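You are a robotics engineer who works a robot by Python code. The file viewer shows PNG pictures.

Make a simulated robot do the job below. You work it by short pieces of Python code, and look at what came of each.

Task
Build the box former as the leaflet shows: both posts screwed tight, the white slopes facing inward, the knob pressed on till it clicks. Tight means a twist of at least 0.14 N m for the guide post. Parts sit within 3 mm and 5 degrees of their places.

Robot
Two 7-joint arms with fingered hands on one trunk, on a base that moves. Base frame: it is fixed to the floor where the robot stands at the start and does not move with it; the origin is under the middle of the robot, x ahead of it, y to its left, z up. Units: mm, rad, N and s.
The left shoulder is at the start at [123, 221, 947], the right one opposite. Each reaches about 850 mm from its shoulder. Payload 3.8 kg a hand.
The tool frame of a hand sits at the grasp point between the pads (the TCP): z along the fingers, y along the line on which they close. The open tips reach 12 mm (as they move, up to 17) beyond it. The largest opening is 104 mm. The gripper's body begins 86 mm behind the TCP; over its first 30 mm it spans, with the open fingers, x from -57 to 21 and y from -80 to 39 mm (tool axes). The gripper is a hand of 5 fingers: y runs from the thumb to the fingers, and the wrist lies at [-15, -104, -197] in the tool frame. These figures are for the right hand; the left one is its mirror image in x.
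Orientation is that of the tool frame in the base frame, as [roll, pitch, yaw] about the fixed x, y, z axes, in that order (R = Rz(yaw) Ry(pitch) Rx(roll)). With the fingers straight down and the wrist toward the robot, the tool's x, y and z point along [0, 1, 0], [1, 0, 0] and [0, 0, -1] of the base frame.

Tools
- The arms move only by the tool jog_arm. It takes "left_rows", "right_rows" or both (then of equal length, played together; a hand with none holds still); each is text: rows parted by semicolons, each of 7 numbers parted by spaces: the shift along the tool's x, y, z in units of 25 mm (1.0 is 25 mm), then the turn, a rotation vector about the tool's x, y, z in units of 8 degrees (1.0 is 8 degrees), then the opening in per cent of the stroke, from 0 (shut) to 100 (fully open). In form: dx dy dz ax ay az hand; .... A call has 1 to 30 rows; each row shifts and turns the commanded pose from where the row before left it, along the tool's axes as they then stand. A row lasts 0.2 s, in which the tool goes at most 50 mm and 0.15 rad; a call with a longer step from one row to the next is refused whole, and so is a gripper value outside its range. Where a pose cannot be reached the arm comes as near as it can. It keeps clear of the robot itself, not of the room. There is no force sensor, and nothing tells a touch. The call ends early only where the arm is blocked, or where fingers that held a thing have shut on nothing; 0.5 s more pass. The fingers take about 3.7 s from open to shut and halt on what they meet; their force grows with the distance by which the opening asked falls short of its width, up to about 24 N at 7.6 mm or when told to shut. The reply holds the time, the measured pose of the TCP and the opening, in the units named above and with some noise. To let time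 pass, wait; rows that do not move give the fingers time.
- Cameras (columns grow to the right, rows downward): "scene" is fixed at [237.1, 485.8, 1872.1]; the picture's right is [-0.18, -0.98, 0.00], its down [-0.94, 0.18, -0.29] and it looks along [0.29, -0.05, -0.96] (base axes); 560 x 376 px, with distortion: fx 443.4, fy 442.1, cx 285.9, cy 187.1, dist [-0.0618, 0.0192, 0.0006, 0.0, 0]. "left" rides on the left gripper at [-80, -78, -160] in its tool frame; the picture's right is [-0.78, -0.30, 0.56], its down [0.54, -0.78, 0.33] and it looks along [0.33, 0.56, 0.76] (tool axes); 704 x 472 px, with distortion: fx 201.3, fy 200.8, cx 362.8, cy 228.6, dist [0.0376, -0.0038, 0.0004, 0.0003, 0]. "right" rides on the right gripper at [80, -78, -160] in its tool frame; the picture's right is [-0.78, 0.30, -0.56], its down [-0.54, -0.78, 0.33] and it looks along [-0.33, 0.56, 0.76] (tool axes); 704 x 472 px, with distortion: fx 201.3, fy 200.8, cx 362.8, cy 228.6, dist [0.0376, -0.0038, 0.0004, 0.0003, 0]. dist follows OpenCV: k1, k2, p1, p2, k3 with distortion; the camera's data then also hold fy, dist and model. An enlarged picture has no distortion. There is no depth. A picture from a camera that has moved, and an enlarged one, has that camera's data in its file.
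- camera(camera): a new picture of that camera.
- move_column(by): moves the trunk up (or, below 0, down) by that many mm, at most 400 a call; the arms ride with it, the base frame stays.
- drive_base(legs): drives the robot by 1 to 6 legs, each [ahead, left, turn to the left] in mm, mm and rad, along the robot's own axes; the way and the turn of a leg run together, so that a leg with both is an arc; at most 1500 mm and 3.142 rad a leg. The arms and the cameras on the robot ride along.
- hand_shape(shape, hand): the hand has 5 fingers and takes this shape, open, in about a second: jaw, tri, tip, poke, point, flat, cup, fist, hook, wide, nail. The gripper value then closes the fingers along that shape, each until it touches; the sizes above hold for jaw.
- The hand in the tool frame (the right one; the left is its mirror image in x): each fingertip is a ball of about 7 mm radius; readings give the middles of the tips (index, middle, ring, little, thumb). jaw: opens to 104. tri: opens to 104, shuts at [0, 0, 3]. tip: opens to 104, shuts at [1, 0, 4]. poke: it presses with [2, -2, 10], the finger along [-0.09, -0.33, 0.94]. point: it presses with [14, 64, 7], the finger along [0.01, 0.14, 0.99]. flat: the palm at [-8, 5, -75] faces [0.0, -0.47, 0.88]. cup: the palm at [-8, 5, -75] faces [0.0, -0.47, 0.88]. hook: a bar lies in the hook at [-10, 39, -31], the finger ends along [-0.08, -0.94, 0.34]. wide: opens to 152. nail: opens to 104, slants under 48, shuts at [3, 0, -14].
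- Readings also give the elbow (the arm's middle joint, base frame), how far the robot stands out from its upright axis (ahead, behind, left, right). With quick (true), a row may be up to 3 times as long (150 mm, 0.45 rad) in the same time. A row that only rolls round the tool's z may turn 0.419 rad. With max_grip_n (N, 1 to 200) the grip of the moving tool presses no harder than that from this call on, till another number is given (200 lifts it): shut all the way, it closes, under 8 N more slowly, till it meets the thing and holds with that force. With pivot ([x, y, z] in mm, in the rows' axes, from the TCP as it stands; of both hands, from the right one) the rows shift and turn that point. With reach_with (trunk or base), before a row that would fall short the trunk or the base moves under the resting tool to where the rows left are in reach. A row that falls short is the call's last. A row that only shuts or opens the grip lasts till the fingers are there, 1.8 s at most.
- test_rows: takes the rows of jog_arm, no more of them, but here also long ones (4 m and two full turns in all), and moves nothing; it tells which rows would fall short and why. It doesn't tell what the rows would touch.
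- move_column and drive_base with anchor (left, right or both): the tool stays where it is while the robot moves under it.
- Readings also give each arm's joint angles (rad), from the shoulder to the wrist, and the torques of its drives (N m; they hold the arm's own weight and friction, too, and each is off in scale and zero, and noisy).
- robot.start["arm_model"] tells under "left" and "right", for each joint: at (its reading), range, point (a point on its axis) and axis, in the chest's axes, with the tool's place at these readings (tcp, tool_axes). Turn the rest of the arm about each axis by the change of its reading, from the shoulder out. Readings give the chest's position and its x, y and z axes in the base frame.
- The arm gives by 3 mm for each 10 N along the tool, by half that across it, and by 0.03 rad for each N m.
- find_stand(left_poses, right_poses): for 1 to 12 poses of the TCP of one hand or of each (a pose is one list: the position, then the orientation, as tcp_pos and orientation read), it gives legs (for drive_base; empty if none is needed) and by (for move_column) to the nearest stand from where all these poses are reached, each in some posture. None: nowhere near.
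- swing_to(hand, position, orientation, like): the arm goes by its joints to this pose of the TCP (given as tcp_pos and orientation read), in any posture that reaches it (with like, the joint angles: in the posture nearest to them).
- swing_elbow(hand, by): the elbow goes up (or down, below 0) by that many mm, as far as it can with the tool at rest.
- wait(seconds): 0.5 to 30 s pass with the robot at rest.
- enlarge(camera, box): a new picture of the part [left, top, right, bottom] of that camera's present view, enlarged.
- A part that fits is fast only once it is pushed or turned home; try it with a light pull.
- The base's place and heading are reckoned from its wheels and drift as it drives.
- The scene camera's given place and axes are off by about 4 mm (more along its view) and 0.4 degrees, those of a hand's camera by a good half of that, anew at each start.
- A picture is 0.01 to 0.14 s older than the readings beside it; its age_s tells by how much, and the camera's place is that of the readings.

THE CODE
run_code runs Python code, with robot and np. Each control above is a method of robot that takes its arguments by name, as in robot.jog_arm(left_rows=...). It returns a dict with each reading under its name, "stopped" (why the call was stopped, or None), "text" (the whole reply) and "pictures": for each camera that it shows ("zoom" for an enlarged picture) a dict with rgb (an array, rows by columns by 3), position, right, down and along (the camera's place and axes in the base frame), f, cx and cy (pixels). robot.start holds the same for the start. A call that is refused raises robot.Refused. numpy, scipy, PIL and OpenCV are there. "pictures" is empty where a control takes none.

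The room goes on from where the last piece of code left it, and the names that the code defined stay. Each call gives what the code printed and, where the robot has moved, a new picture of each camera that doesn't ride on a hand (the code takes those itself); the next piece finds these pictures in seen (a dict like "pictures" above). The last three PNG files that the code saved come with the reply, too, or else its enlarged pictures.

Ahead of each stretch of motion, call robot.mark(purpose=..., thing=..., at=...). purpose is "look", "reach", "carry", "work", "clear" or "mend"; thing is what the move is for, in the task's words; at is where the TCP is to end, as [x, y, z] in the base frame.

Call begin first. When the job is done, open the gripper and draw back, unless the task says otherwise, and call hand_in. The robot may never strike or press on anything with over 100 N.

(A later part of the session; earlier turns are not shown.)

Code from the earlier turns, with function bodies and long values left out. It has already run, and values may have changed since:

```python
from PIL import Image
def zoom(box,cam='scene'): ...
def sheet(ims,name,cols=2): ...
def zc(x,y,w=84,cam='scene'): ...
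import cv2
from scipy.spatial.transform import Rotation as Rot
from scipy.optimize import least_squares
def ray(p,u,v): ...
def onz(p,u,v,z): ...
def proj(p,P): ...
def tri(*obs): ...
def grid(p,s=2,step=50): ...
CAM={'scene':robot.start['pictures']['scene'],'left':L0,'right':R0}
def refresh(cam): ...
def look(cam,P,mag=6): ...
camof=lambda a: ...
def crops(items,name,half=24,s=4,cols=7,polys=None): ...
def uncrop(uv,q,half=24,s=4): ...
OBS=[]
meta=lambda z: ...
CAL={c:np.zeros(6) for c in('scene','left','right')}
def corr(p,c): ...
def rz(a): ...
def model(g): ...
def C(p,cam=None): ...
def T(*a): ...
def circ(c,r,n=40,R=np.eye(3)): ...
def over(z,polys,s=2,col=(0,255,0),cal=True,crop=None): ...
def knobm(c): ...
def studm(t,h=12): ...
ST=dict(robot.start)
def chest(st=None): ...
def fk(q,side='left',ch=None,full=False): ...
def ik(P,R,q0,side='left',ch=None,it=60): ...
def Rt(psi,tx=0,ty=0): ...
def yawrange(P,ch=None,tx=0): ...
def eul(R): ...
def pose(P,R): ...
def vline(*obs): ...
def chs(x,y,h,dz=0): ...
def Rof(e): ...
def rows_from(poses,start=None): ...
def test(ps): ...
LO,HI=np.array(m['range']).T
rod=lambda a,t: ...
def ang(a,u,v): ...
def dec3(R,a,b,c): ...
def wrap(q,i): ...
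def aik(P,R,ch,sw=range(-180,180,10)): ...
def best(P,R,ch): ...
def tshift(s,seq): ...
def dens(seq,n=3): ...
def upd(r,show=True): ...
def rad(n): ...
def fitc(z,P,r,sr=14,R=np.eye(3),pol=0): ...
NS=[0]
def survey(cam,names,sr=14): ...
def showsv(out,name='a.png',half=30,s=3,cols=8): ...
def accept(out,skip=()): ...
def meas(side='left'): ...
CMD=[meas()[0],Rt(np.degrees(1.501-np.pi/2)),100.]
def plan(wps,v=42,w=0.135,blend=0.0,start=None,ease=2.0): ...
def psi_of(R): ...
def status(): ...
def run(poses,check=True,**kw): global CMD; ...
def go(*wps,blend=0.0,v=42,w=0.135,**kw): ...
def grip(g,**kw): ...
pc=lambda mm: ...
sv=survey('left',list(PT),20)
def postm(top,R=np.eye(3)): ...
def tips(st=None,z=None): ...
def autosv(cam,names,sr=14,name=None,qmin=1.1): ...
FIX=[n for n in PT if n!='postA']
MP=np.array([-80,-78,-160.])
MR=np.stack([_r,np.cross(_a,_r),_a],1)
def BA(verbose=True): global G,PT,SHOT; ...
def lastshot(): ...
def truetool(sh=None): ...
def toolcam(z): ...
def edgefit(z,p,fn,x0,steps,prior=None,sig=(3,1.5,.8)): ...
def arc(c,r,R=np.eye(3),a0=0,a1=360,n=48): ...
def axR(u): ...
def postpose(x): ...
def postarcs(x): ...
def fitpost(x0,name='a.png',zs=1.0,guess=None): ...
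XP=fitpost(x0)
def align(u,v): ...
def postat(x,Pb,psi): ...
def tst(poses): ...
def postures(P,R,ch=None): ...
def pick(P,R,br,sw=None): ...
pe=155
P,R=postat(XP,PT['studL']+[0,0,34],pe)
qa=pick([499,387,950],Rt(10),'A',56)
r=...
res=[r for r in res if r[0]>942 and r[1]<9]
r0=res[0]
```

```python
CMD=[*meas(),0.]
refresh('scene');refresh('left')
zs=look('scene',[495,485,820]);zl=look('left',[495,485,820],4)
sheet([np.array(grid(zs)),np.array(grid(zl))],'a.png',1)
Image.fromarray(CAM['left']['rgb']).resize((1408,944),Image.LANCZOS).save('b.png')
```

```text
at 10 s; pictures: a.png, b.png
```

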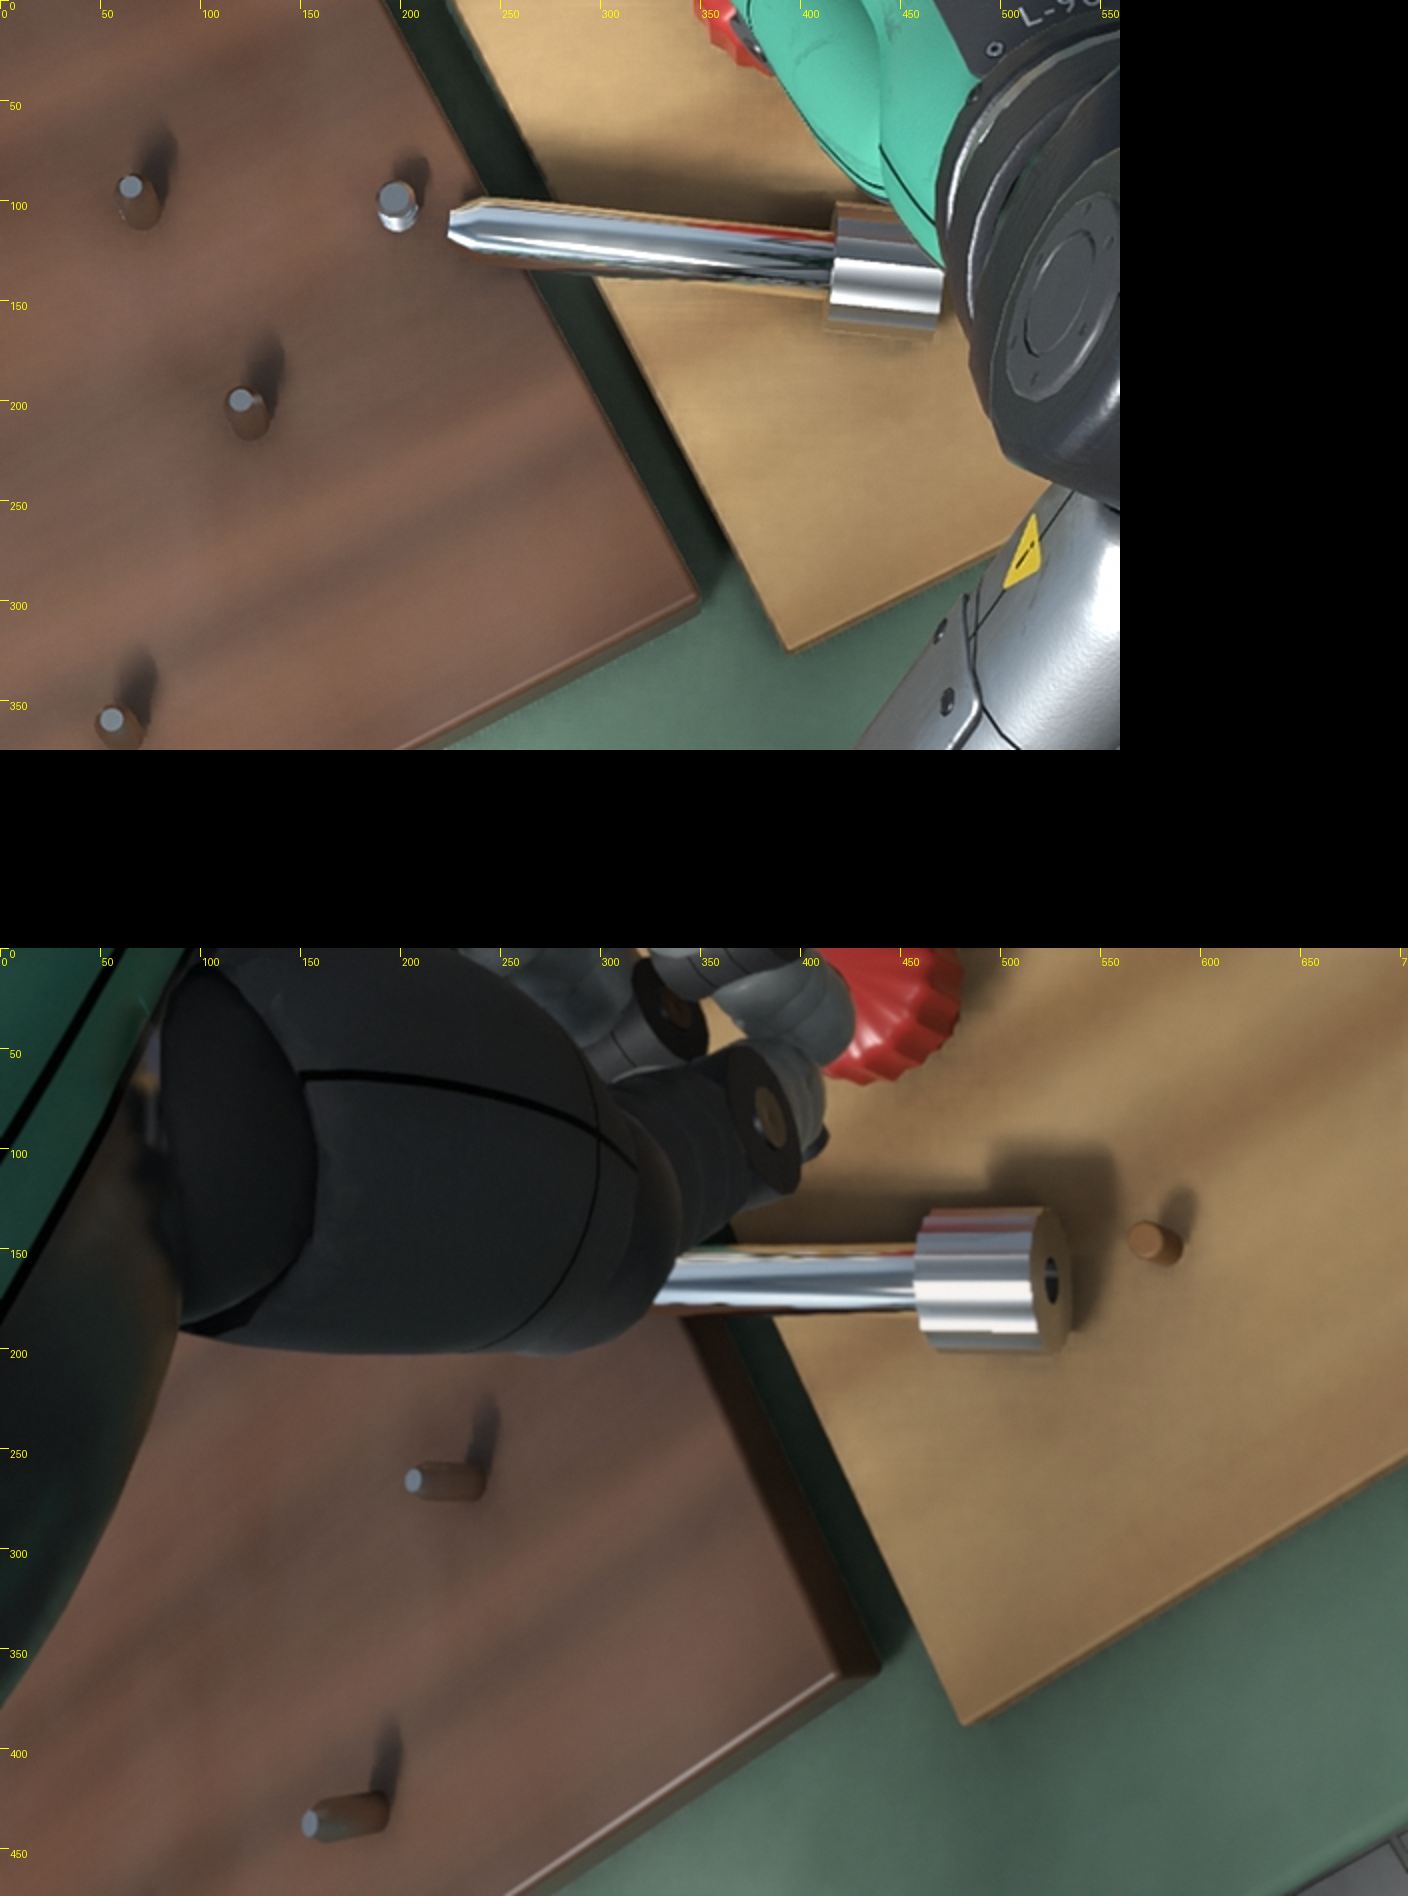

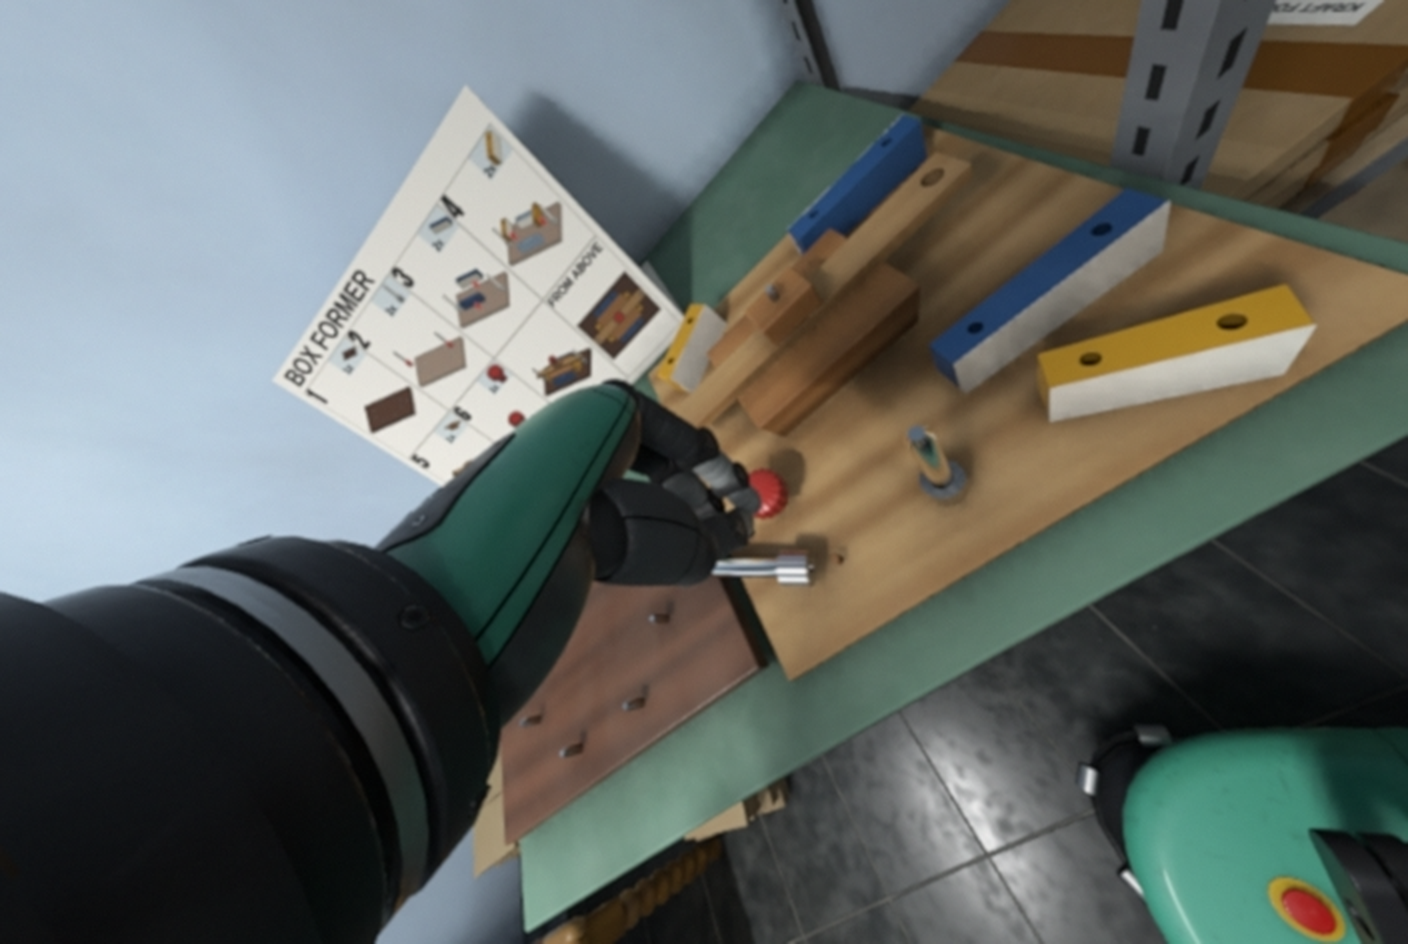

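```python
s=autosv('left',FIX);BA(False);print('true',truetool()[0],'meas',meas()[0])
pl=corr(zl,CAL['left']+lastshot());ps_=C(zs)
def lying(x):
    u=np.array([np.cos(x[4])*np.cos(x[3]),np.cos(x[4])*np.sin(x[3]),np.sin(x[4])]);return np.array(x[:3]),u
def rs(x):
    b,u=lying(x);return np.r_[proj(pl,b)-[525.5,166.3],proj(ps_,b+100*u)-[224.5,111],(proj(ps_,b+22*u)-[415,133.5])/2,(b[2]-(G['zpost']-100+13.1))/1,(b[2]+86*u[2]-(G['zp']-20+7))/.5]
o=least_squares(rs,[505,405,820,1.4,.06]);LB,LU=lying(o.x);print(LB,LU,np.degrees(o.x[3:]),o.fun)
def postlines(top,u,cam):
    R=axR(u) if abs(u[0])<.9 else None;out=postm(top,R);d=np.cross(u,top-50*u-cam);d/=np.linalg.norm(d)
    for sg in(1,-1): out+=[np.array([top+sg*4*d,top-8*u+sg*7*d,top-78*u+sg*7*d]),np.array([top-78*u+sg*13.1*d,top-100*u+sg*13.1*d])]
    return out
sheet([over(ps_,postlines(LB+100*LU,LU,ps_['position']),cal=False)[:500],over(pl,postlines(LB+100*LU,LU,pl['position'])+[circ(PT['pR2']-[0,0,20],4),circ(PT['pNR']-[0,0,20],4),circ(PT['postA']-[0,0,100],3.3),circ(PT['postA']-[0,0,90],3.3)],cal=False)],'a.png',1)
zh=look('scene',meas()[0]+[0,20,60],5);Image.fromarray(zh['rgb']).resize((1120,750),Image.BICUBIC).save('b.png')
```

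```text
used [('pL2', (-1.0, -9.0)), ('pR2', (-2.0, -9.0)), ('pNL', (-2.0, -10.0)), ('pNR', (-2.0, -10.0)), ('b1a', (-7.0, -8.0)), ('b1b', (-9.0, -9.0)), ('b2a', (-4.0, -5.0)), ('b2b', (-5.0, -5.0)), ('y1a', (-10.0, -11.0)), ('y1b', (-13.0, -12.0)), ('y2a', (-2.0, -5.0)), ('y2b', (-2.0, -5.0)), ('ph_r', (-6.0, -6.0)), ('postB', (-9.0, -13.0))]
rms 0.4406298337521256 [] last shot [ 0.87  1.78 -0.79  0.01 -0.45  0.24]
true [497.37 388.37 950.38] meas [497.1 387.1 952.5]
[498.82 406.53 818.61] [0.27 0.96 0.07] [74.06  4.15] [-0.94  0.18  0.97  0.17  0.02 -0.52 -0.91  0.03]
at 10 s; pictures: a.png, b.png
```

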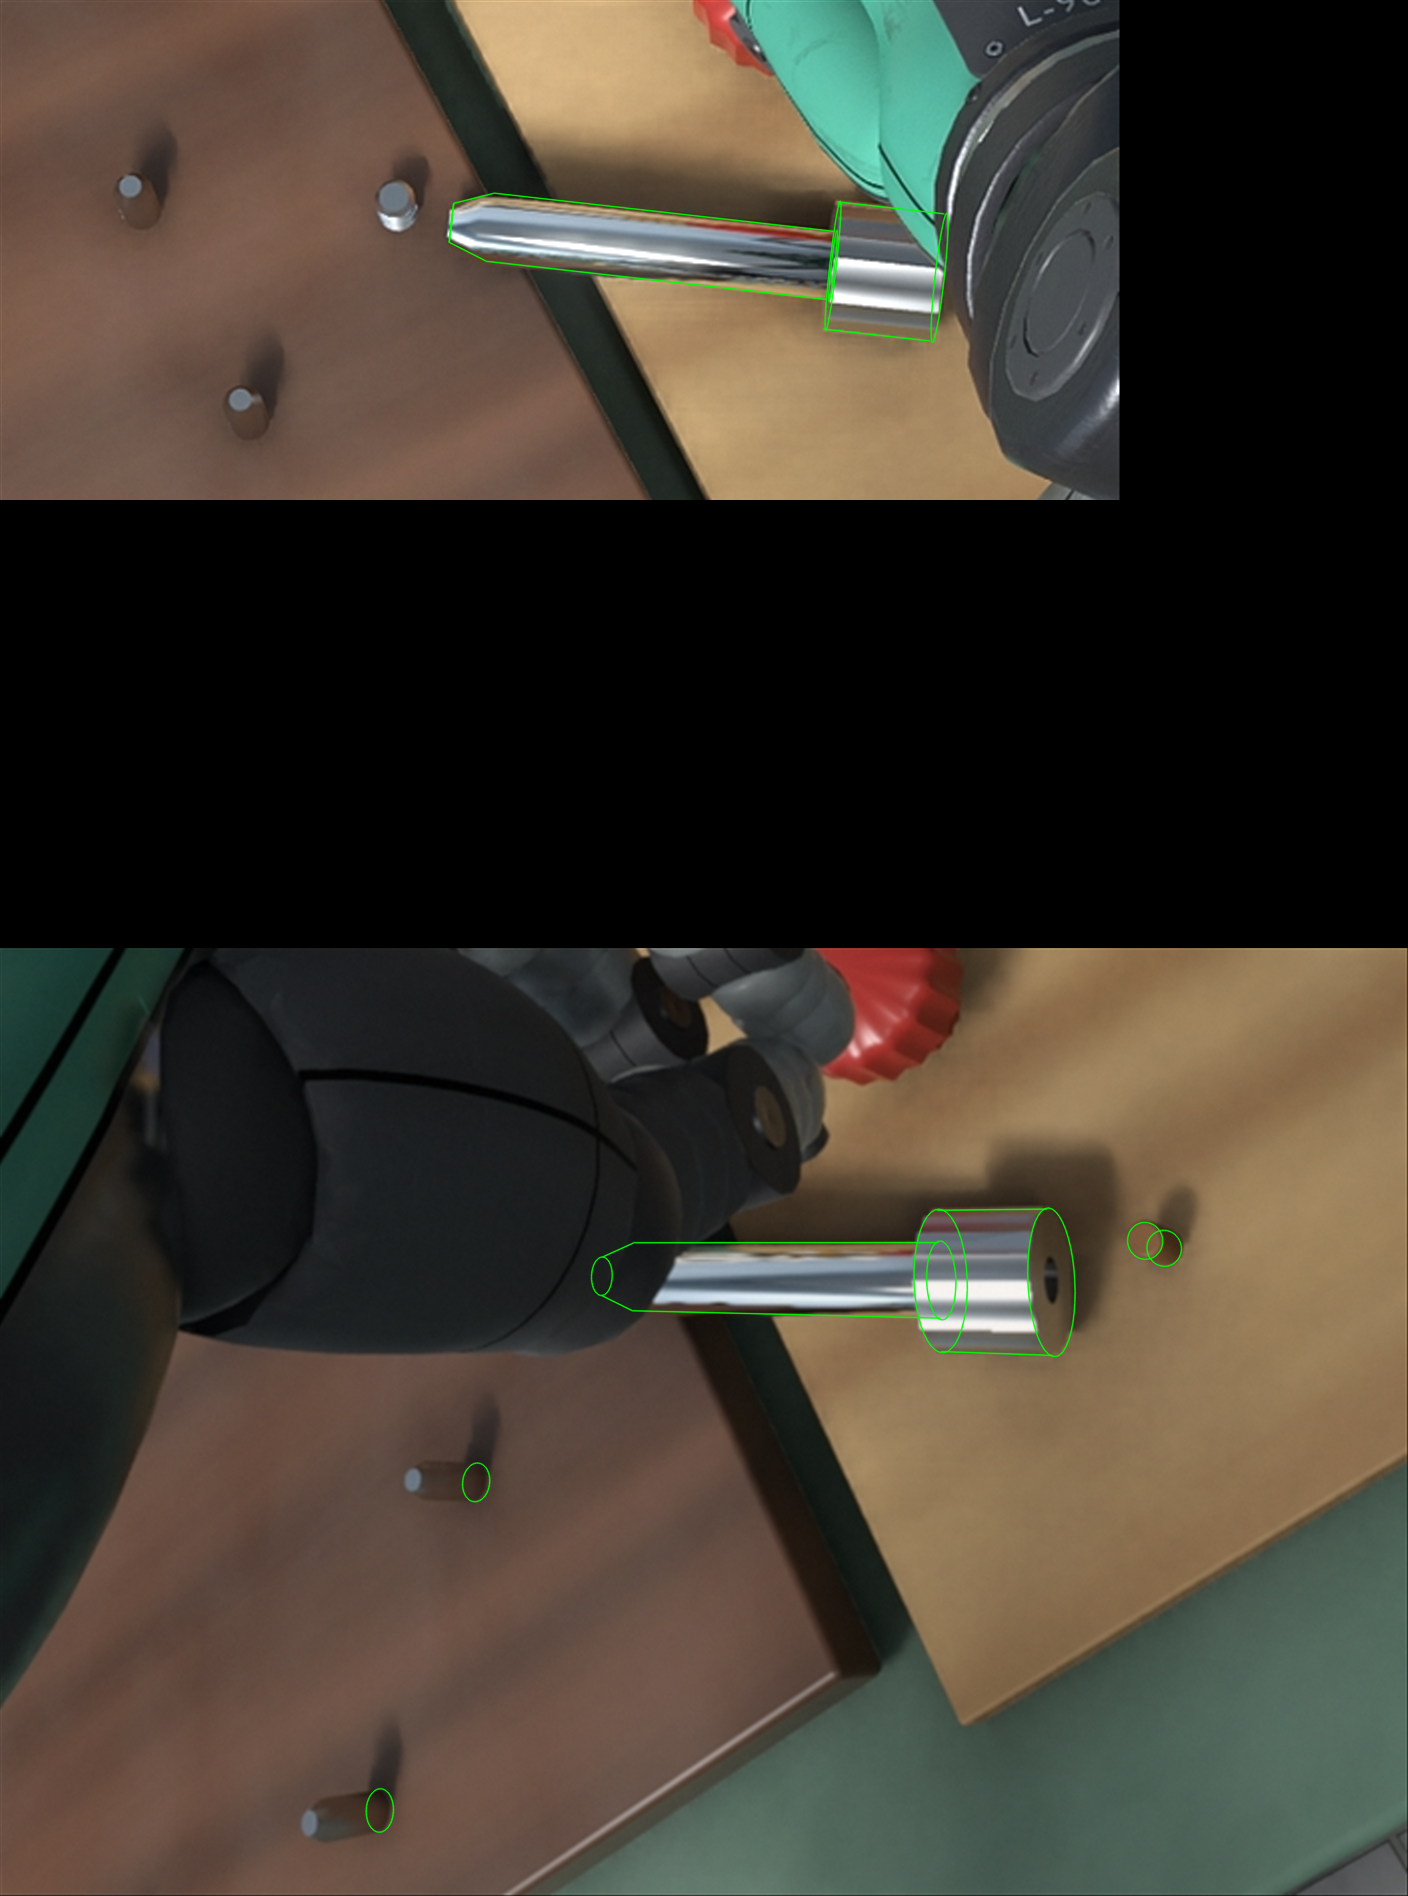

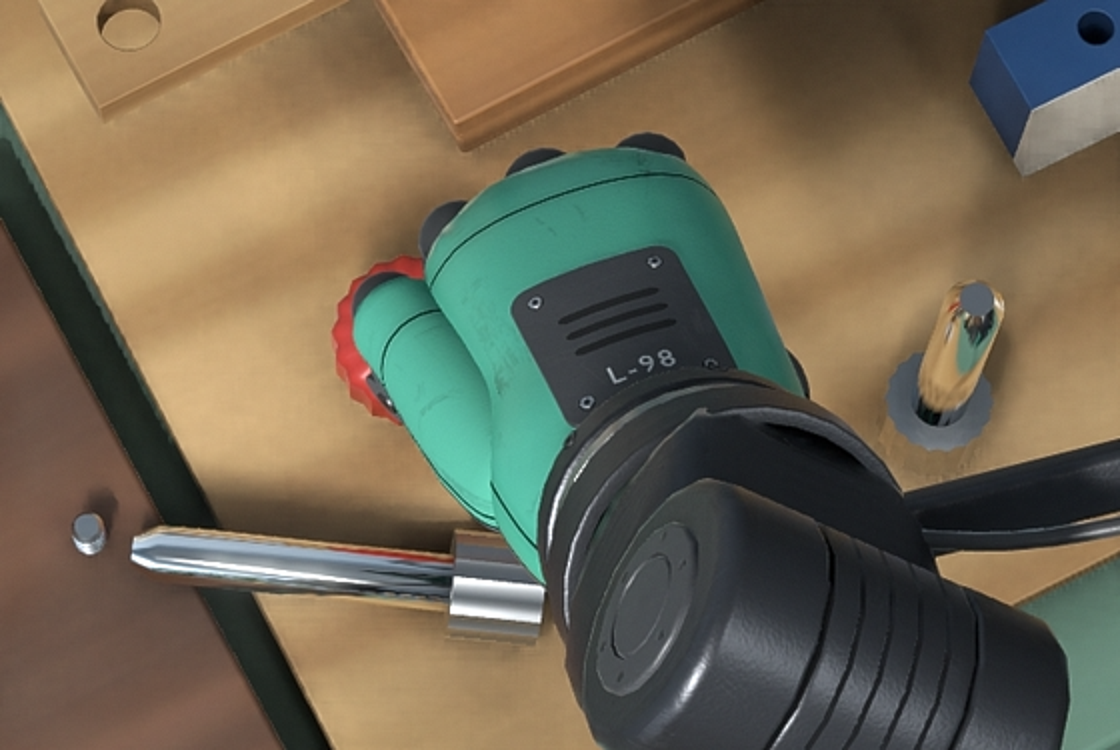

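```python
def postures(P,R,ch=None,sg=-1):
    o=[x for x in aik(P,R,ch or chest(),range(0,200,4)) if x[2][5]*sg>0];s=''
    for nm,f in(('A',lambda q:q[1]<1.571),('B',lambda q:q[1]>=1.571)):
        v=[x for x in o if f(x[2])]
        if v:
            b=max(v,key=lambda x:x[0]);sw=[x[1] for x in v];gaps=[(a,c) for a,c in zip(sw,sw[1:]) if c-a>4]
            s+=f' {nm}: sw {sw[0]}..{sw[-1]} {gaps or ""} best {b[1]} m={b[0]:.2f} q={b[2]} ez={b[3][2]:.0f}'
    return s
print('pick',postures(LB+53*LU,Rt(-16,0,-18)))
for a in range(-90,91,30): print('L68',a,postures(PT['studL']+[0,0,50],Rt(a,0,68)))
for a in range(-90,91,30): print('R68',a,postures(PT['studR']+[0,0,50],Rt(a,0,68)))
for a in range(-30,211,30): print('L-22',a,postures(PT['studL']+[0,0,10],Rt(a,0,-22)))
for a in range(-90,211,30): print('R-22',a,postures(PT['studR']+[0,0,10],Rt(a,0,-22)))
for a in range(-60,121,30): print('B-22',a,postures(PT['postB']-[0,0,82],Rt(a,0,-22)))
```

```text
pick  A: sw 24..84  best 60 m=0.50 q=[-0.32  1.06  1.21  2.01  1.78 -1.49 -0.06] ez=851 B: sw 56..124  best 72 m=0.50 q=[ 2.44  2.04 -1.69  2.01  1.91 -1.33 -0.11] ez=897
L68 -90 
L68 -60  A: sw 0..84  best 48 m=0.68 q=[-0.45  0.88  1.6   1.38  2.06 -1.33 -2.32] ez=841 B: sw 36..196 [(92, 144)] best 52 m=0.30 q=[ 2.62  2.26 -1.54  1.38  2.12 -1.29 -2.34] ez=850
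L68 -30  A: sw 0..84  best 16 m=0.65 q=[ 0.2   0.65  1.46  1.86  1.13 -1.33 -1.78] ez=735 B: sw 40..144 [(104, 116), (116, 124)] best 64 m=0.11 q=[ 2.44  2.46 -1.57  1.86  1.61 -0.71 -1.63] ez=856
L68 0  A: sw 0..88  best 0 m=0.43 q=[ 0.6   0.48  1.18  2.08  0.26 -1.34 -1.48] ez=706 B: sw 44..140  best 80 m=0.22 q=[ 2.17  2.35 -1.57  2.08  0.56 -0.83 -0.33] ez=912
L68 30  A: sw 0..84  best 0 m=0.55 q=[ 0.77  0.46  0.87  1.96 -0.51 -1.34 -1.03] ez=717 B: sw 60..156  best 88 m=0.55 q=[ 1.99  2.01 -1.51  1.96  0.34 -1.45  0.14] ez=948
L68 60  A: sw 0..196 [(84, 188)] best 0 m=0.49 q=[ 1.01  0.55  0.65  1.55 -1.08 -1.52 -0.6 ] ez=762 B: sw 80..168  best 132 m=0.41 q=[ 0.33  2.12 -0.42  1.55  0.97 -1.6   0.69] ez=1087
L68 90  A: sw 0..196 [(32, 112), (116, 192)] best 0 m=0.20 q=[ 1.42  0.75  0.4   0.82 -1.34 -1.81 -0.14] ez=860 B: sw 112..196  best 160 m=0.28 q=[-0.44  2.29 -0.19  0.82  1.58 -1.71  0.63] ez=1048
R68 -90  A: sw 0..84  best 40 m=0.52 q=[-0.09  0.74  1.26  1.99  2.03 -1.44 -2.1 ] ez=771 B: sw 48..152 [(92, 132)] best 76 m=0.27 q=[ 2.27  2.29 -1.62  1.99  2.53 -1.06 -2.44] ez=897
R68 -60  A: sw 0..88  best 0 m=0.12 q=[ 0.55  0.31  1.15  2.39  1.16 -1.73 -1.73] ez=680 B: sw 44..104  best 80 m=0.09 q=[ 2.17  2.47 -1.57  2.39  1.89 -0.52 -1.68] ez=907
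R68 -30 
R68 0 
R68 30  A: sw 0..24  best 0 m=0.31 q=[ 0.85  0.09  0.18  2.2  -1.17 -1.7  -0.85] ez=695 B: sw 120..148  best 136 m=0.20 q=[ 0.15  2.37  0.08  2.2   1.11 -1.78  0.98] ez=1143
R68 60  A: sw 0..4  best 0 m=0.08 q=[ 1.08  0.14  0.18  1.76 -1.52 -1.93 -0.59] ez=738 B: sw 140..144  best 144 m=0.05 q=[-0.15  2.51  0.18  1.76  1.5  -1.95  1.09] ez=1133
R68 90 
L-22 -30 
L-22 0 
L-22 30  A: sw 0..76  best 56 m=0.54 q=[-0.61  1.15  1.63  1.14  1.62 -1.44 -0.15] ez=901 B: sw 40..196 [(124, 156)] best 64 m=0.57 q=[ 2.34  1.99 -1.44  1.14  1.74 -1.37 -0.16] ez=918
L-22 60  A: sw 0..80  best 52 m=0.63 q=[-0.48  0.99  1.57  1.54  1.19 -1.37  0.52] ez=861 B: sw 40..184 [(140, 160)] best 60 m=0.41 q=[ 2.48  2.16 -1.51  1.54  1.29 -1.29  0.55] ez=883
L-22 90  A: sw 0..80  best 60 m=0.54 q=[-0.58  0.99  1.53  1.74  0.86 -1.47  1.21] ez=871 B: sw 44..156  best 64 m=0.41 q=[ 2.46  2.15 -1.56  1.74  0.9  -1.43  1.24] ez=884
L-22 120  A: sw 0..80  best 72 m=0.29 q=[-0.8   1.14  1.56  1.74  0.73 -1.72  1.82] ez=912 B: sw 56..156  best 96 m=0.49 q=[ 1.6   2.07 -1.17  1.74  1.03 -1.49  2.01] ez=1001
L-22 150  A: sw 0..80 [(0, 80)] best 80 m=0.01 q=[-1.04  1.37  1.68  1.52  0.78 -2.    2.3 ] ez=946 B: sw 80..168  best 124 m=0.44 q=[ 0.71  2.12 -0.67  1.52  1.43 -1.56  2.53] ez=1085
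L-22 180  A: sw 180..196  best 196 m=0.14 q=[ 2.82  0.55  2.25  1.11  2.68 -1.35  2.48] ez=1111 B: sw 108..188  best 156 m=0.27 q=[ 0.    2.3  -0.51  1.11  2.05 -1.6   2.72] ez=1105
L-22 210 
R-22 -90  A: sw 100..196 [(104, 184)] best 192 m=0.12 q=[ 2.79  0.45  2.44  1.13 -2.71 -1.89 -2.26] ez=1115 B: sw 100..132  best 124 m=0.12 q=[-0.1   2.07  0.13  1.13  2.72 -1.89 -1.66] ez=1057
R-22 -60  A: sw 60..196 [(80, 188)] best 80 m=0.18 q=[ 1.12  1.56 -0.49  1.3   2.26 -1.82 -0.94] ez=952 B: sw 84..176 [(124, 164)] best 100 m=0.32 q=[ 0.48  1.79 -0.12  1.3   2.52 -1.69 -1.09] ez=1008
R-22 -30  A: sw 32..80  best 72 m=0.45 q=[-0.61  1.32  1.36  1.57  2.1  -1.56 -0.47] ez=919 B: sw 64..168 [(120, 156)] best 84 m=0.57 q=[ 1.89  1.82 -1.3   1.57  2.27 -1.44 -0.55] ez=959
R-22 0  A: sw 20..80  best 64 m=0.62 q=[-0.51  1.1   1.38  1.88  1.78 -1.39  0.08] ez=878 B: sw 56..124  best 72 m=0.54 q=[ 2.37  2.03 -1.6   1.88  1.88 -1.28  0.05] ez=907
R-22 30  A: sw 16..84  best 44 m=0.36 q=[-0.03  0.89  1.14  2.16  1.22 -1.61  0.64] ez=795 B: sw 52..136  best 64 m=0.36 q=[ 2.59  2.15 -1.71  2.16  1.4  -1.33  0.72] ez=865
R-22 60  A: sw 28..84  best 44 m=0.17 q=[ 0.08  0.88  0.99  2.34  0.81 -1.82  1.17] ez=784 B: sw 56..132  best 64 m=0.17 q=[ 2.69  2.12 -1.82  2.34  1.01 -1.58  1.36] ez=858
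R-22 90  A: sw 68..84  best 80 m=0.16 q=[-0.83  1.27  1.55  2.35  0.94 -1.84  2.06] ez=927 B: sw 68..140  best 80 m=0.16 q=[ 2.31  1.87 -1.6   2.35  0.94 -1.84  2.06] ez=927
R-22 120  B: sw 100..144  best 116 m=0.22 q=[ 0.6   2.08 -0.17  2.19  1.41 -1.76  2.78] ez=1087
R-22 150 
R-22 180  B: sw 128..152  best 140 m=0.15 q=[-0.02  2.4   0.06  1.61  2.15 -1.86 -2.85] ez=1132
R-22 210  B: sw 136..156  best 148 m=0.09 q=[-0.16  2.45 -0.02  1.33  2.5  -1.92 -2.6 ] ez=1120
B-22 -60  A: sw 36..84  best 80 m=0.56 q=[ 0.59  1.49  0.03  1.96  2.2  -1.41 -0.44] ez=929 B: sw 88..120  best 88 m=0.56 q=[ 0.58  1.61 -0.03  1.96  2.31 -1.32 -0.51] ez=962
B-22 -30  A: sw 24..84  best 44 m=0.30 q=[ 0.44  0.92  0.5   2.21  1.61 -1.67  0.19] ez=783 B: sw 72..124  best 80 m=0.30 q=[ 2.44  1.8  -1.8   2.21  1.97 -1.15  0.07] ez=924
B-22 0  A: sw 20..84  best 24 m=0.05 q=[ 0.54  0.58  0.54  2.47  1.1  -1.94  0.57] ez=715 B: sw 68..140  best 68 m=0.05 q=[ 2.86  1.99 -2.1   2.47  1.47 -1.28  0.76] ez=863
B-22 30 
B-22 60 
B-22 90  A: sw 108..112  best 108 m=0.02 q=[ 2.82  1.1  -2.19  2.49  1.41 -1.95  2.96] ez=1050 B: sw 108..144  best 108 m=0.02 q=[-0.32  2.04  0.95  2.49  1.41 -1.95  2.96] ez=1050
B-22 120  A: sw 116..124  best 120 m=0.07 q=[ 2.85  0.82 -2.29  2.24  1.79 -1.94 -2.86] ez=1098 B: sw 116..136  best 124 m=0.13 q=[-0.22  2.37  0.78  2.24  1.82 -1.88 -2.87] ez=1114
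at 10 s; pictures: none, as the robot has not moved
```

```python
def onx(p,u,v,x):
    o,d=ray(p,u,v);return o+d*(x-o[0])/d[0]
p=toolcam(sv[18][3]);print('ring disc',onx(p,(1020-900+400)/2,850/2,17),'index PIP',onx(p,(1377-900+400)/2,425/2,-19),'DIP',onx(p,(1552-900+400)/2,598/2,-18))
def sim(poses,q=None,ch=None):
    q=np.array(ST['left_joint angles']) if q is None else q.copy();out=[]
    for P,R,g in poses:
        for k in range(12):
            p,r,ax,pt=fk(q,'left',ch,True);e=np.r_[(P-p)/300,cv2.Rodrigues(R@r.T)[0].ravel()]
            J=np.vstack([np.cross(ax,p-pt).T/300,ax.T]);w=np.ones(7);n=np.linalg.norm(e)
            if n>.05:e*=.05/n
            for _ in range(3):
                Jw=J*w;dq=Jw.T@np.linalg.solve(Jw@Jw.T+1e-4*np.eye(6),e);bad=((q+dq<LO)|(q+dq>HI))&(w>0)
                if not bad.any():break
                w[bad]=0
            q=np.clip(q+dq,LO,HI)
        out.append((q.copy(),pt[3].copy(),pt[5].copy()))
    return out
TH=63
Rp=Rt(-15.9,0,-(90-4.15-TH));print(Rp.T@LU)
Pp=LB+55*LU-Rp@[0.2,-0.3,3.2]
def toolfor(Bt,ut,Pb,psi,th):
    R0=Rt(psi,0,th);R=R0@align(ut,R0.T@[0,0,1.]);return np.array(Pb)-R@Bt,R
Bt=Rp.T@(LB-Pp);ut=Rp.T@LU
Pe,Re=toolfor(Bt,ut,PT['studL']+[0,0,15],25,TH)
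ps=plan([(Pp-45*Rp[:,2],Rp,25),(Pp,Rp,25),(Pp+[0,0,70],Rp,25),(Pe+[0,0,40],Re,25),(Pe,Re,25)]+[(*toolfor(Bt,ut,PT['studL']-[0,0,4],a,TH),25) for a in range(25,-60,-10)],48,.148)
for (q,el,wr),(P,R,g) in list(zip(sim(ps),ps))[::2]: print(q,el.round(),wr.round(),(P+R@[-85,-86,-171]).round())
print(tst(ps[::2]))
```

```text
ring disc [ 17.    19.93 -41.04] index PIP [-19.    38.63 -34.37] DIP [-18.    32.37 -12.58]
[ 0.89  0.   -0.45]
[ 0.3   1.35  0.99  2.3   1.5  -1.91  0.72] [229. 551. 904.] [ 393.  397. 1145.] [ 425.  300. 1120.]
[ 0.28  1.12  1.    2.16  1.53 -1.86  0.38] [219. 536. 841.] [ 410.  486. 1105.] [ 423.  382. 1097.]
[ 0.28  1.03  0.95  1.88  1.66 -1.83  0.03] [216. 524. 815.] [ 440.  584. 1049.] [ 432.  480. 1061.]
[ 0.28  1.    0.95  1.91  1.67 -1.83  0.05] [214. 520. 807.] [ 439.  576. 1041.] [ 428.  472. 1056.]
[ 0.28  1.13  1.01  1.88  1.59 -1.91  0.04] [219. 536. 843.] [ 427.  574. 1096.] [ 424.  469. 1091.]
[ 0.23  1.18  1.09  1.89  1.35 -1.97 -0.07] [215. 542. 858.] [ 416.  567. 1118.] [ 423.  467. 1086.]
[ 0.16  1.19  1.15  1.92  1.09 -1.98 -0.21] [208. 544. 864.] [ 411.  558. 1123.] [ 426.  471. 1066.]
[ 0.07  1.17  1.2   1.96  0.81 -1.91 -0.34] [198. 543. 861.] [ 412.  554. 1111.] [ 433.  487. 1033.]
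[-0.03  1.13  1.21  1.97  0.52 -1.78 -0.42] [184. 540. 853.] [ 417.  558. 1084.] [443. 517. 991.]
[-0.13  1.09  1.2   1.94  0.24 -1.58 -0.43] [168. 536. 845.] [ 427.  575. 1045.] [453. 563. 944.]
[-0.18  0.91  1.17  2.02  0.23 -1.4  -0.45] [136. 515. 809.] [406. 579. 986.] [431. 564. 885.]
[-0.22  0.78  1.32  2.06  0.53 -1.19 -0.77] [109. 495. 790.] [352. 599. 986.] [372. 578. 885.]
[-0.26  0.72  1.45  1.99  0.95 -1.07 -1.17] [ 91. 484. 787.] [306. 633. 986.] [319. 607. 885.]
[-0.25  0.73  1.54  1.83  1.37 -1.12 -1.6 ] [ 91. 487. 790.] [272. 679. 986.] [277. 651. 885.]
[-0.22  0.81  1.59  1.6   1.66 -1.32 -1.96] [108. 502. 802.] [252. 733. 986.] [249. 705. 885.]
[-0.21  0.88  1.6   1.45  1.76 -1.44 -2.1 ] [119. 512. 814.] [248. 762. 986.] [241. 734. 885.]
ok
at 10 s; pictures: scene
```

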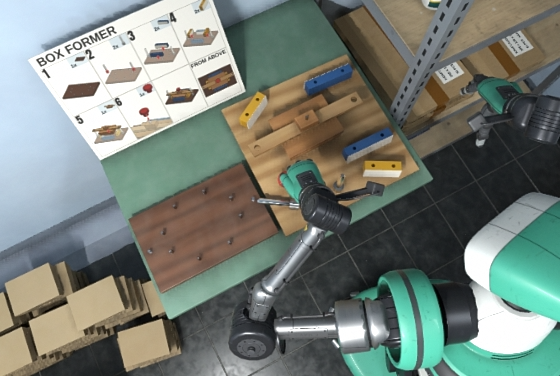

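```python
OBS[:]=[o for o in OBS if not(o[1]=='left' and o[2]==NS[0])]
robot.mark(purpose='mend',thing='guide post',at=[float(a) for a in Pp])
CMD[2]=pc(10)
go((Pp+[0,0,42],Rp,pc(28)))
print(ST['left_fingertips'])
s=autosv('left',FIX,sr=20);BA();Pt,Rtr=truetool();print('true',Pt,'cmd',CMD[0],Rot.from_matrix(Rtr@CMD[1].T).as_rotvec()*1000)
zl=look('left',LB+50*LU,4);pl=corr(zl,CAL['left']+lastshot())
Image.fromarray(over(pl,postlines(LB+100*LU,LU,pl['position']),cal=False)).save('a.png')
```

```text
t=11.8 stop=None P=[514.7 460.6 865.5] dP=[ 0.24  0.38 -2.12] dR(mrad)=[-0. -3.  2.] psi=-15.8 w=25.1 q=[ 0.21  1.02  0.98  1.91  1.7  -1.79  0.04] tq=[5.3, 10.02, 7.59, 2.07, 0.38, 0.82, -0.04]
["left joints allow a turn about the tool's z of: [1.396, -1.396]"]
[[-9.4, 20.0, 4.4], [8.9, 21.3, 4.0], [25.2, -7.0, -55.3], [36.5, -8.2, -62.2], [-0.7, -22.0, 3.0]]
used [('pR2', (14.0, -10.0)), ('pNR', (17.0, -10.0)), ('b1a', (10.0, -9.0)), ('b1b', (9.0, -9.0)), ('b2a', (6.0, -7.0)), ('b2b', (6.0, -7.0)), ('y1a', (11.0, -10.0)), ('y1b', (11.0, -10.0)), ('y2a', (7.0, -7.0)), ('y2b', (6.0, -7.0)), ('ph_r', (8.0, -8.0))]
bx=488.9±0.9, by=642.1±0.9, ba=17.7±0.1, zp=840.5±1.1, zs=833.7±1.2, ds=137.3±0.3, dy=90.8±0.2, hy=25.0±0.1, db=70.8±0.2, hb=40.1±0.1, zw=844.3±1.1, zpost=908.9±1.1, zbar=864.2±1.1, zpin=900.6±1.1, Ax=499.4±0.8, Ay=386.3±0.6, Bx=525.0±0.8, By=299.8±0.6, b1x=620.6±0.9, b1y=204.5±0.7, b1a=16.4±0.1, b2x=820.3±1.1, b2y=262.2±0.9, b2a=15.3±0.1, y1x=551.6±0.9, y1y=183.3±0.7, y1a=-11.7±0.1, y2x=768.2±1.0, y2y=474.2±0.8, y2a=48.6±0.2, ux=689.5±0.9, uy=349.5±0.7, ua=18.2±0.1
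{'scene': array([ 4.89,  4.33,  3.6 ,  0.51, -3.6 , -2.12]), 'left': array([-0.57,  1.71, -3.14, -0.86, -0.54,  3.79]), 'right': array([ 0.72, -1.21, -2.24, -0.9 ,  0.96, -1.4 ])}
rms 0.4439535139390863 [] last shot [-0.36  0.67  0.28 -0.71 -0.05  0.35]
true [514.72 460.81 865.14] cmd [514.46 460.22 867.62] [ 1.02 -3.43  0.28]
at 12 s; pictures: scene, a.png
```

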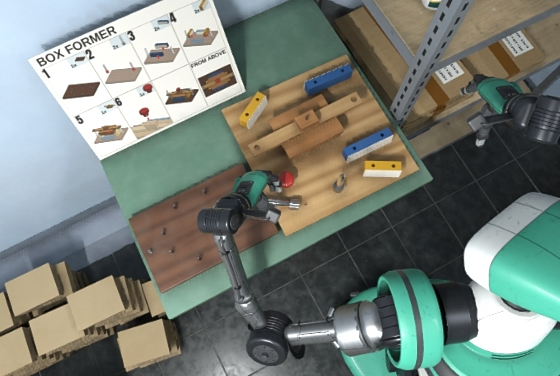

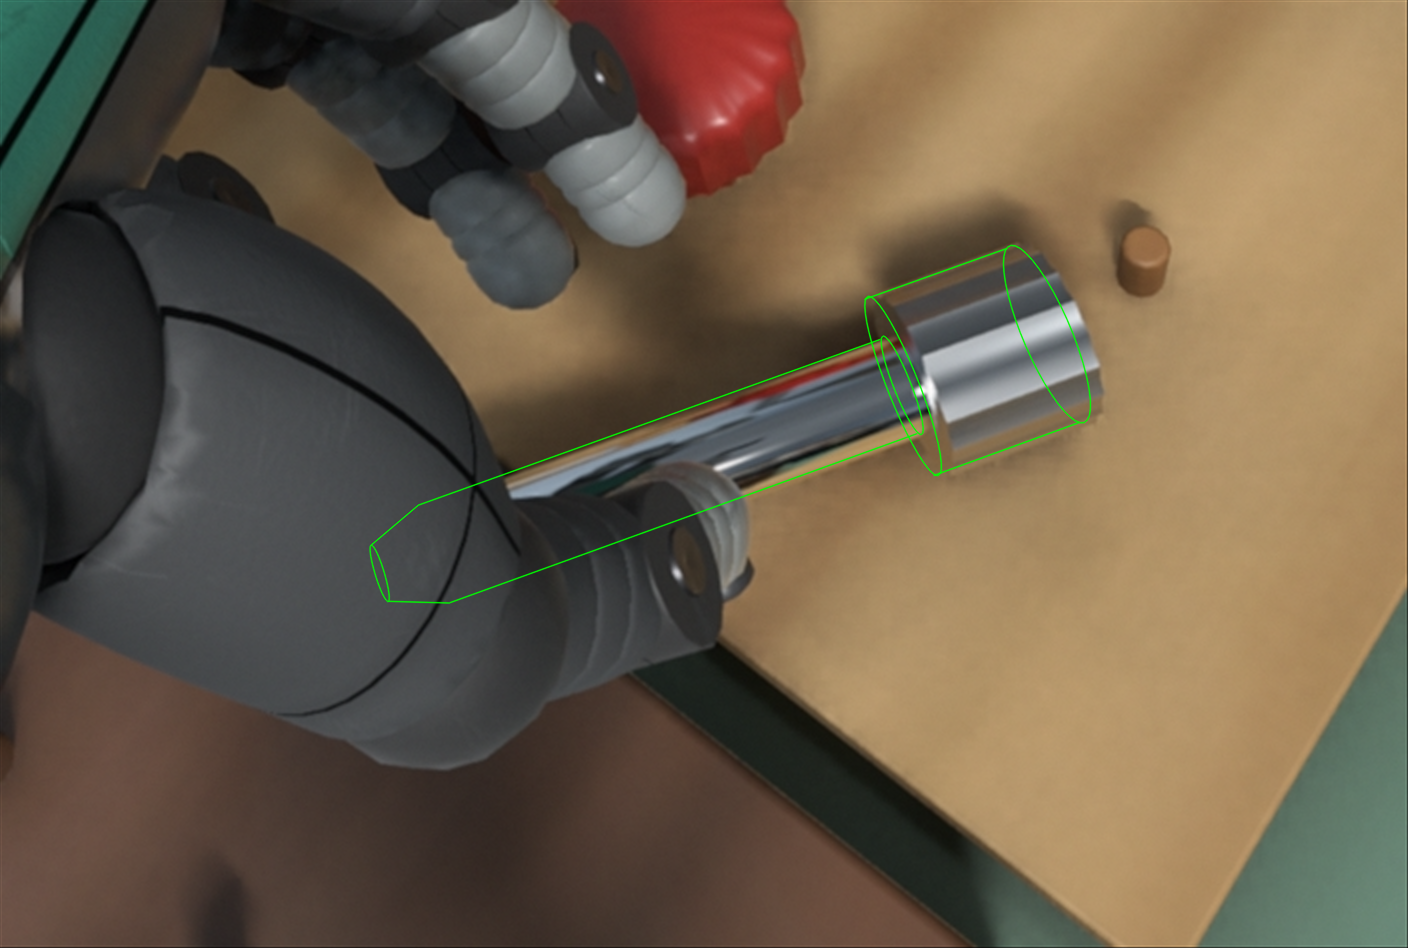

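```python
ps_=C(zs)
def rs(x):
    b,u=lying(x);return np.r_[(proj(pl,b+22*u)-[907/2,385/2])/1.5,proj(ps_,b+100*u)-[224.5,111],(proj(ps_,b+22*u)-[415,133.5])/2,(b[2]-(G['zpost']-100+13.1))/1,(b[2]+86*u[2]-(G['zp']-20+6.7))/.5]
o=least_squares(rs,[505,405,820,1.4,.06]);LB,LU=lying(o.x);print(LB,LU,np.degrees(o.x[3:]),o.fun)
OFF=CMD[0]-Pt;print(OFF)
Pp=LB+54*LU-Rp@[0,-0.6,2.6]
go((Pp+OFF,Rp,pc(24)),v=15)
grip(0,max_grip_n=10);print(ST['left_fingertips'])
s=autosv('left',FIX,sr=20);BA(False);Pt,Rtr=truetool();print('true',Pt,'want',Pp)
zl=look('left',LB+50*LU,4);pl=corr(zl,CAL['left']+lastshot())
Image.fromarray(over(pl,postlines(LB+100*LU,LU,pl['position']),cal=False)).save('a.png')
```

```text
[496.92 405.73 821.8 ] [0.28 0.96 0.06] [73.82  3.59] [ 0.97 -0.21 -0.64 -0.08 -0.56 -0.48 -0.23 -0.07]
[-0.26 -0.6   2.48]
t=13.2 stop=None P=[512.6 458.5 829.2] dP=[ 0.06  0.8  -0.86] dR(mrad)=[ 1. -4.  1.] psi=-15.8 w=23.3 q=[ 0.17  0.93  0.97  1.96  1.64 -1.76 -0.01] tq=[4.72, 9.18, 6.73, 2.15, 0.42, 0.87, -0.08]
["left joints allow a turn about the tool's z of: [1.571, -1.571]"]
t=15.6 stop=None P=[512.1 458.1 829.2] dP=[-0.44  0.4  -0.86] dR(mrad)=[ 1. -4.  3.] psi=-15.7 w=5.4 q=[ 0.17  0.93  0.97  1.96  1.64 -1.76 -0.01] tq=[5.77, 9.99, 6.88, 2.13, 0.75, 0.75, -0.06]
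["left joints allow a turn about the tool's z of: [1.571, -1.571]"]
[[-8.9, 9.3, 5.0], [8.2, 10.6, 4.0], [25.0, -5.8, -64.9], [37.6, -4.2, -69.5], [-0.1, -13.3, 3.0]]
used [('pR2', (-8.0, -2.0)), ('b1a', (-2.0, -7.0)), ('b1b', (-2.0, -8.0)), ('b2b', (-3.0, -4.0)), ('y1a', (-1.0, -8.0)), ('y1b', (-1.0, -9.0)), ('y2a', (-5.0, -3.0)), ('y2b', (-5.0, -3.0)), ('ph_l', (-7.0, -5.0)), ('ph_r', (-3.0, -6.0))]
rms 0.4359229662138427 [] last shot [ 0.61  0.7   0.61  0.25 -0.29  1.24]
true [511.72 458.58 828.52] want [512.79 458.29 827.58]
at 16 s; pictures: scene, a.png
```

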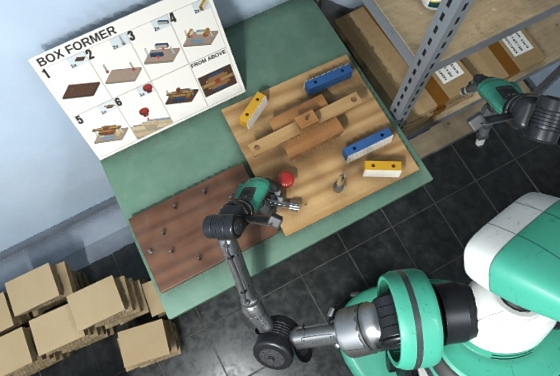

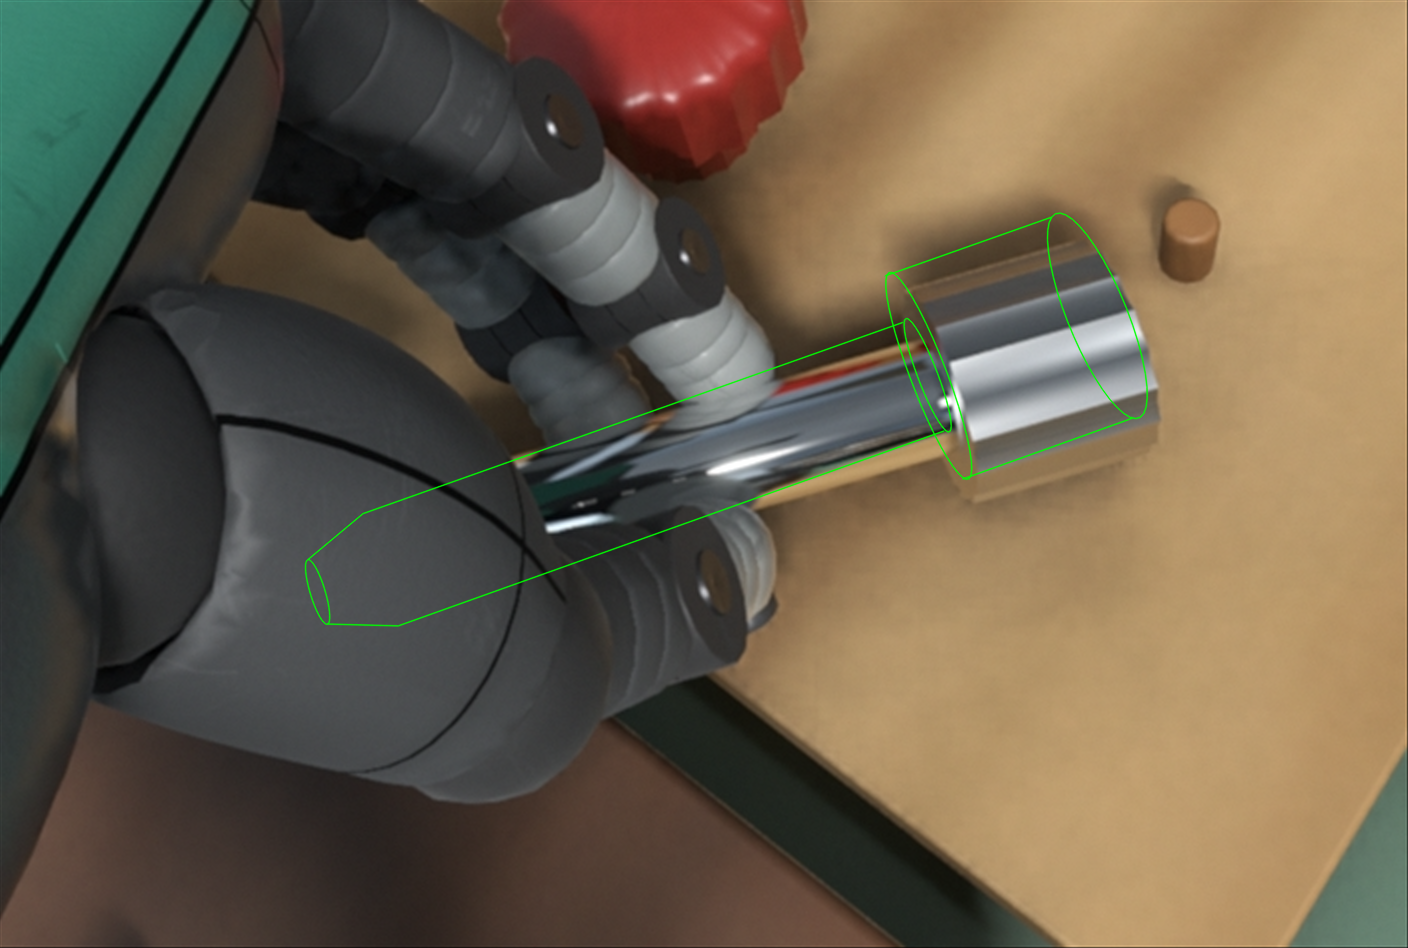

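```python
zprev=zl
go((CMD[0]+[0,0,16],CMD[1],0),v=6);print(ST['left_fingertips'])
def looktool(Pt_,mag=6):
    refresh('left');c=CAM['left'];Rc=np.stack([c['right'],c['down'],c['along']],1)
    return look('left',c['position']+Rc@MR.T@(np.array(Pt_)-MP),mag)
Bt=Rtr.T@(LB-Pt);ut=Rtr.T@LU
zl=looktool(Bt+50*ut,4);pt_=toolcam(zl)
Image.fromarray(over(pt_,postlines(Bt+100*ut,ut,MP),cal=False)).save('a.png')
refresh('scene');zs2=look('scene',CMD[0]);Image.fromarray(over(zs2,postlines(LB+100*LU+[0,0,16],LU,zs2['position']))).save('b.png')
```

```text
t=16.9 stop=None P=[512.  458.8 844.9] dP=[-0.54  1.1  -1.16] dR(mrad)=[ 3. -4.  4.] psi=-15.7 w=4.7 q=[ 0.19  0.96  0.98  1.95  1.67 -1.78  0.02] tq=[6.53, 10.15, 7.89, 2.42, 0.76, 0.89, 0.0]
["left joints allow a turn about the tool's z of: [1.396, -1.396]"]
[[-8.9, 9.3, 5.0], [8.2, 9.6, 3.6], [26.7, -4.0, -66.5], [37.6, -4.2, -69.5], [-0.1, -13.3, 3.0]]
at 17 s; pictures: scene, a.png, b.png
```

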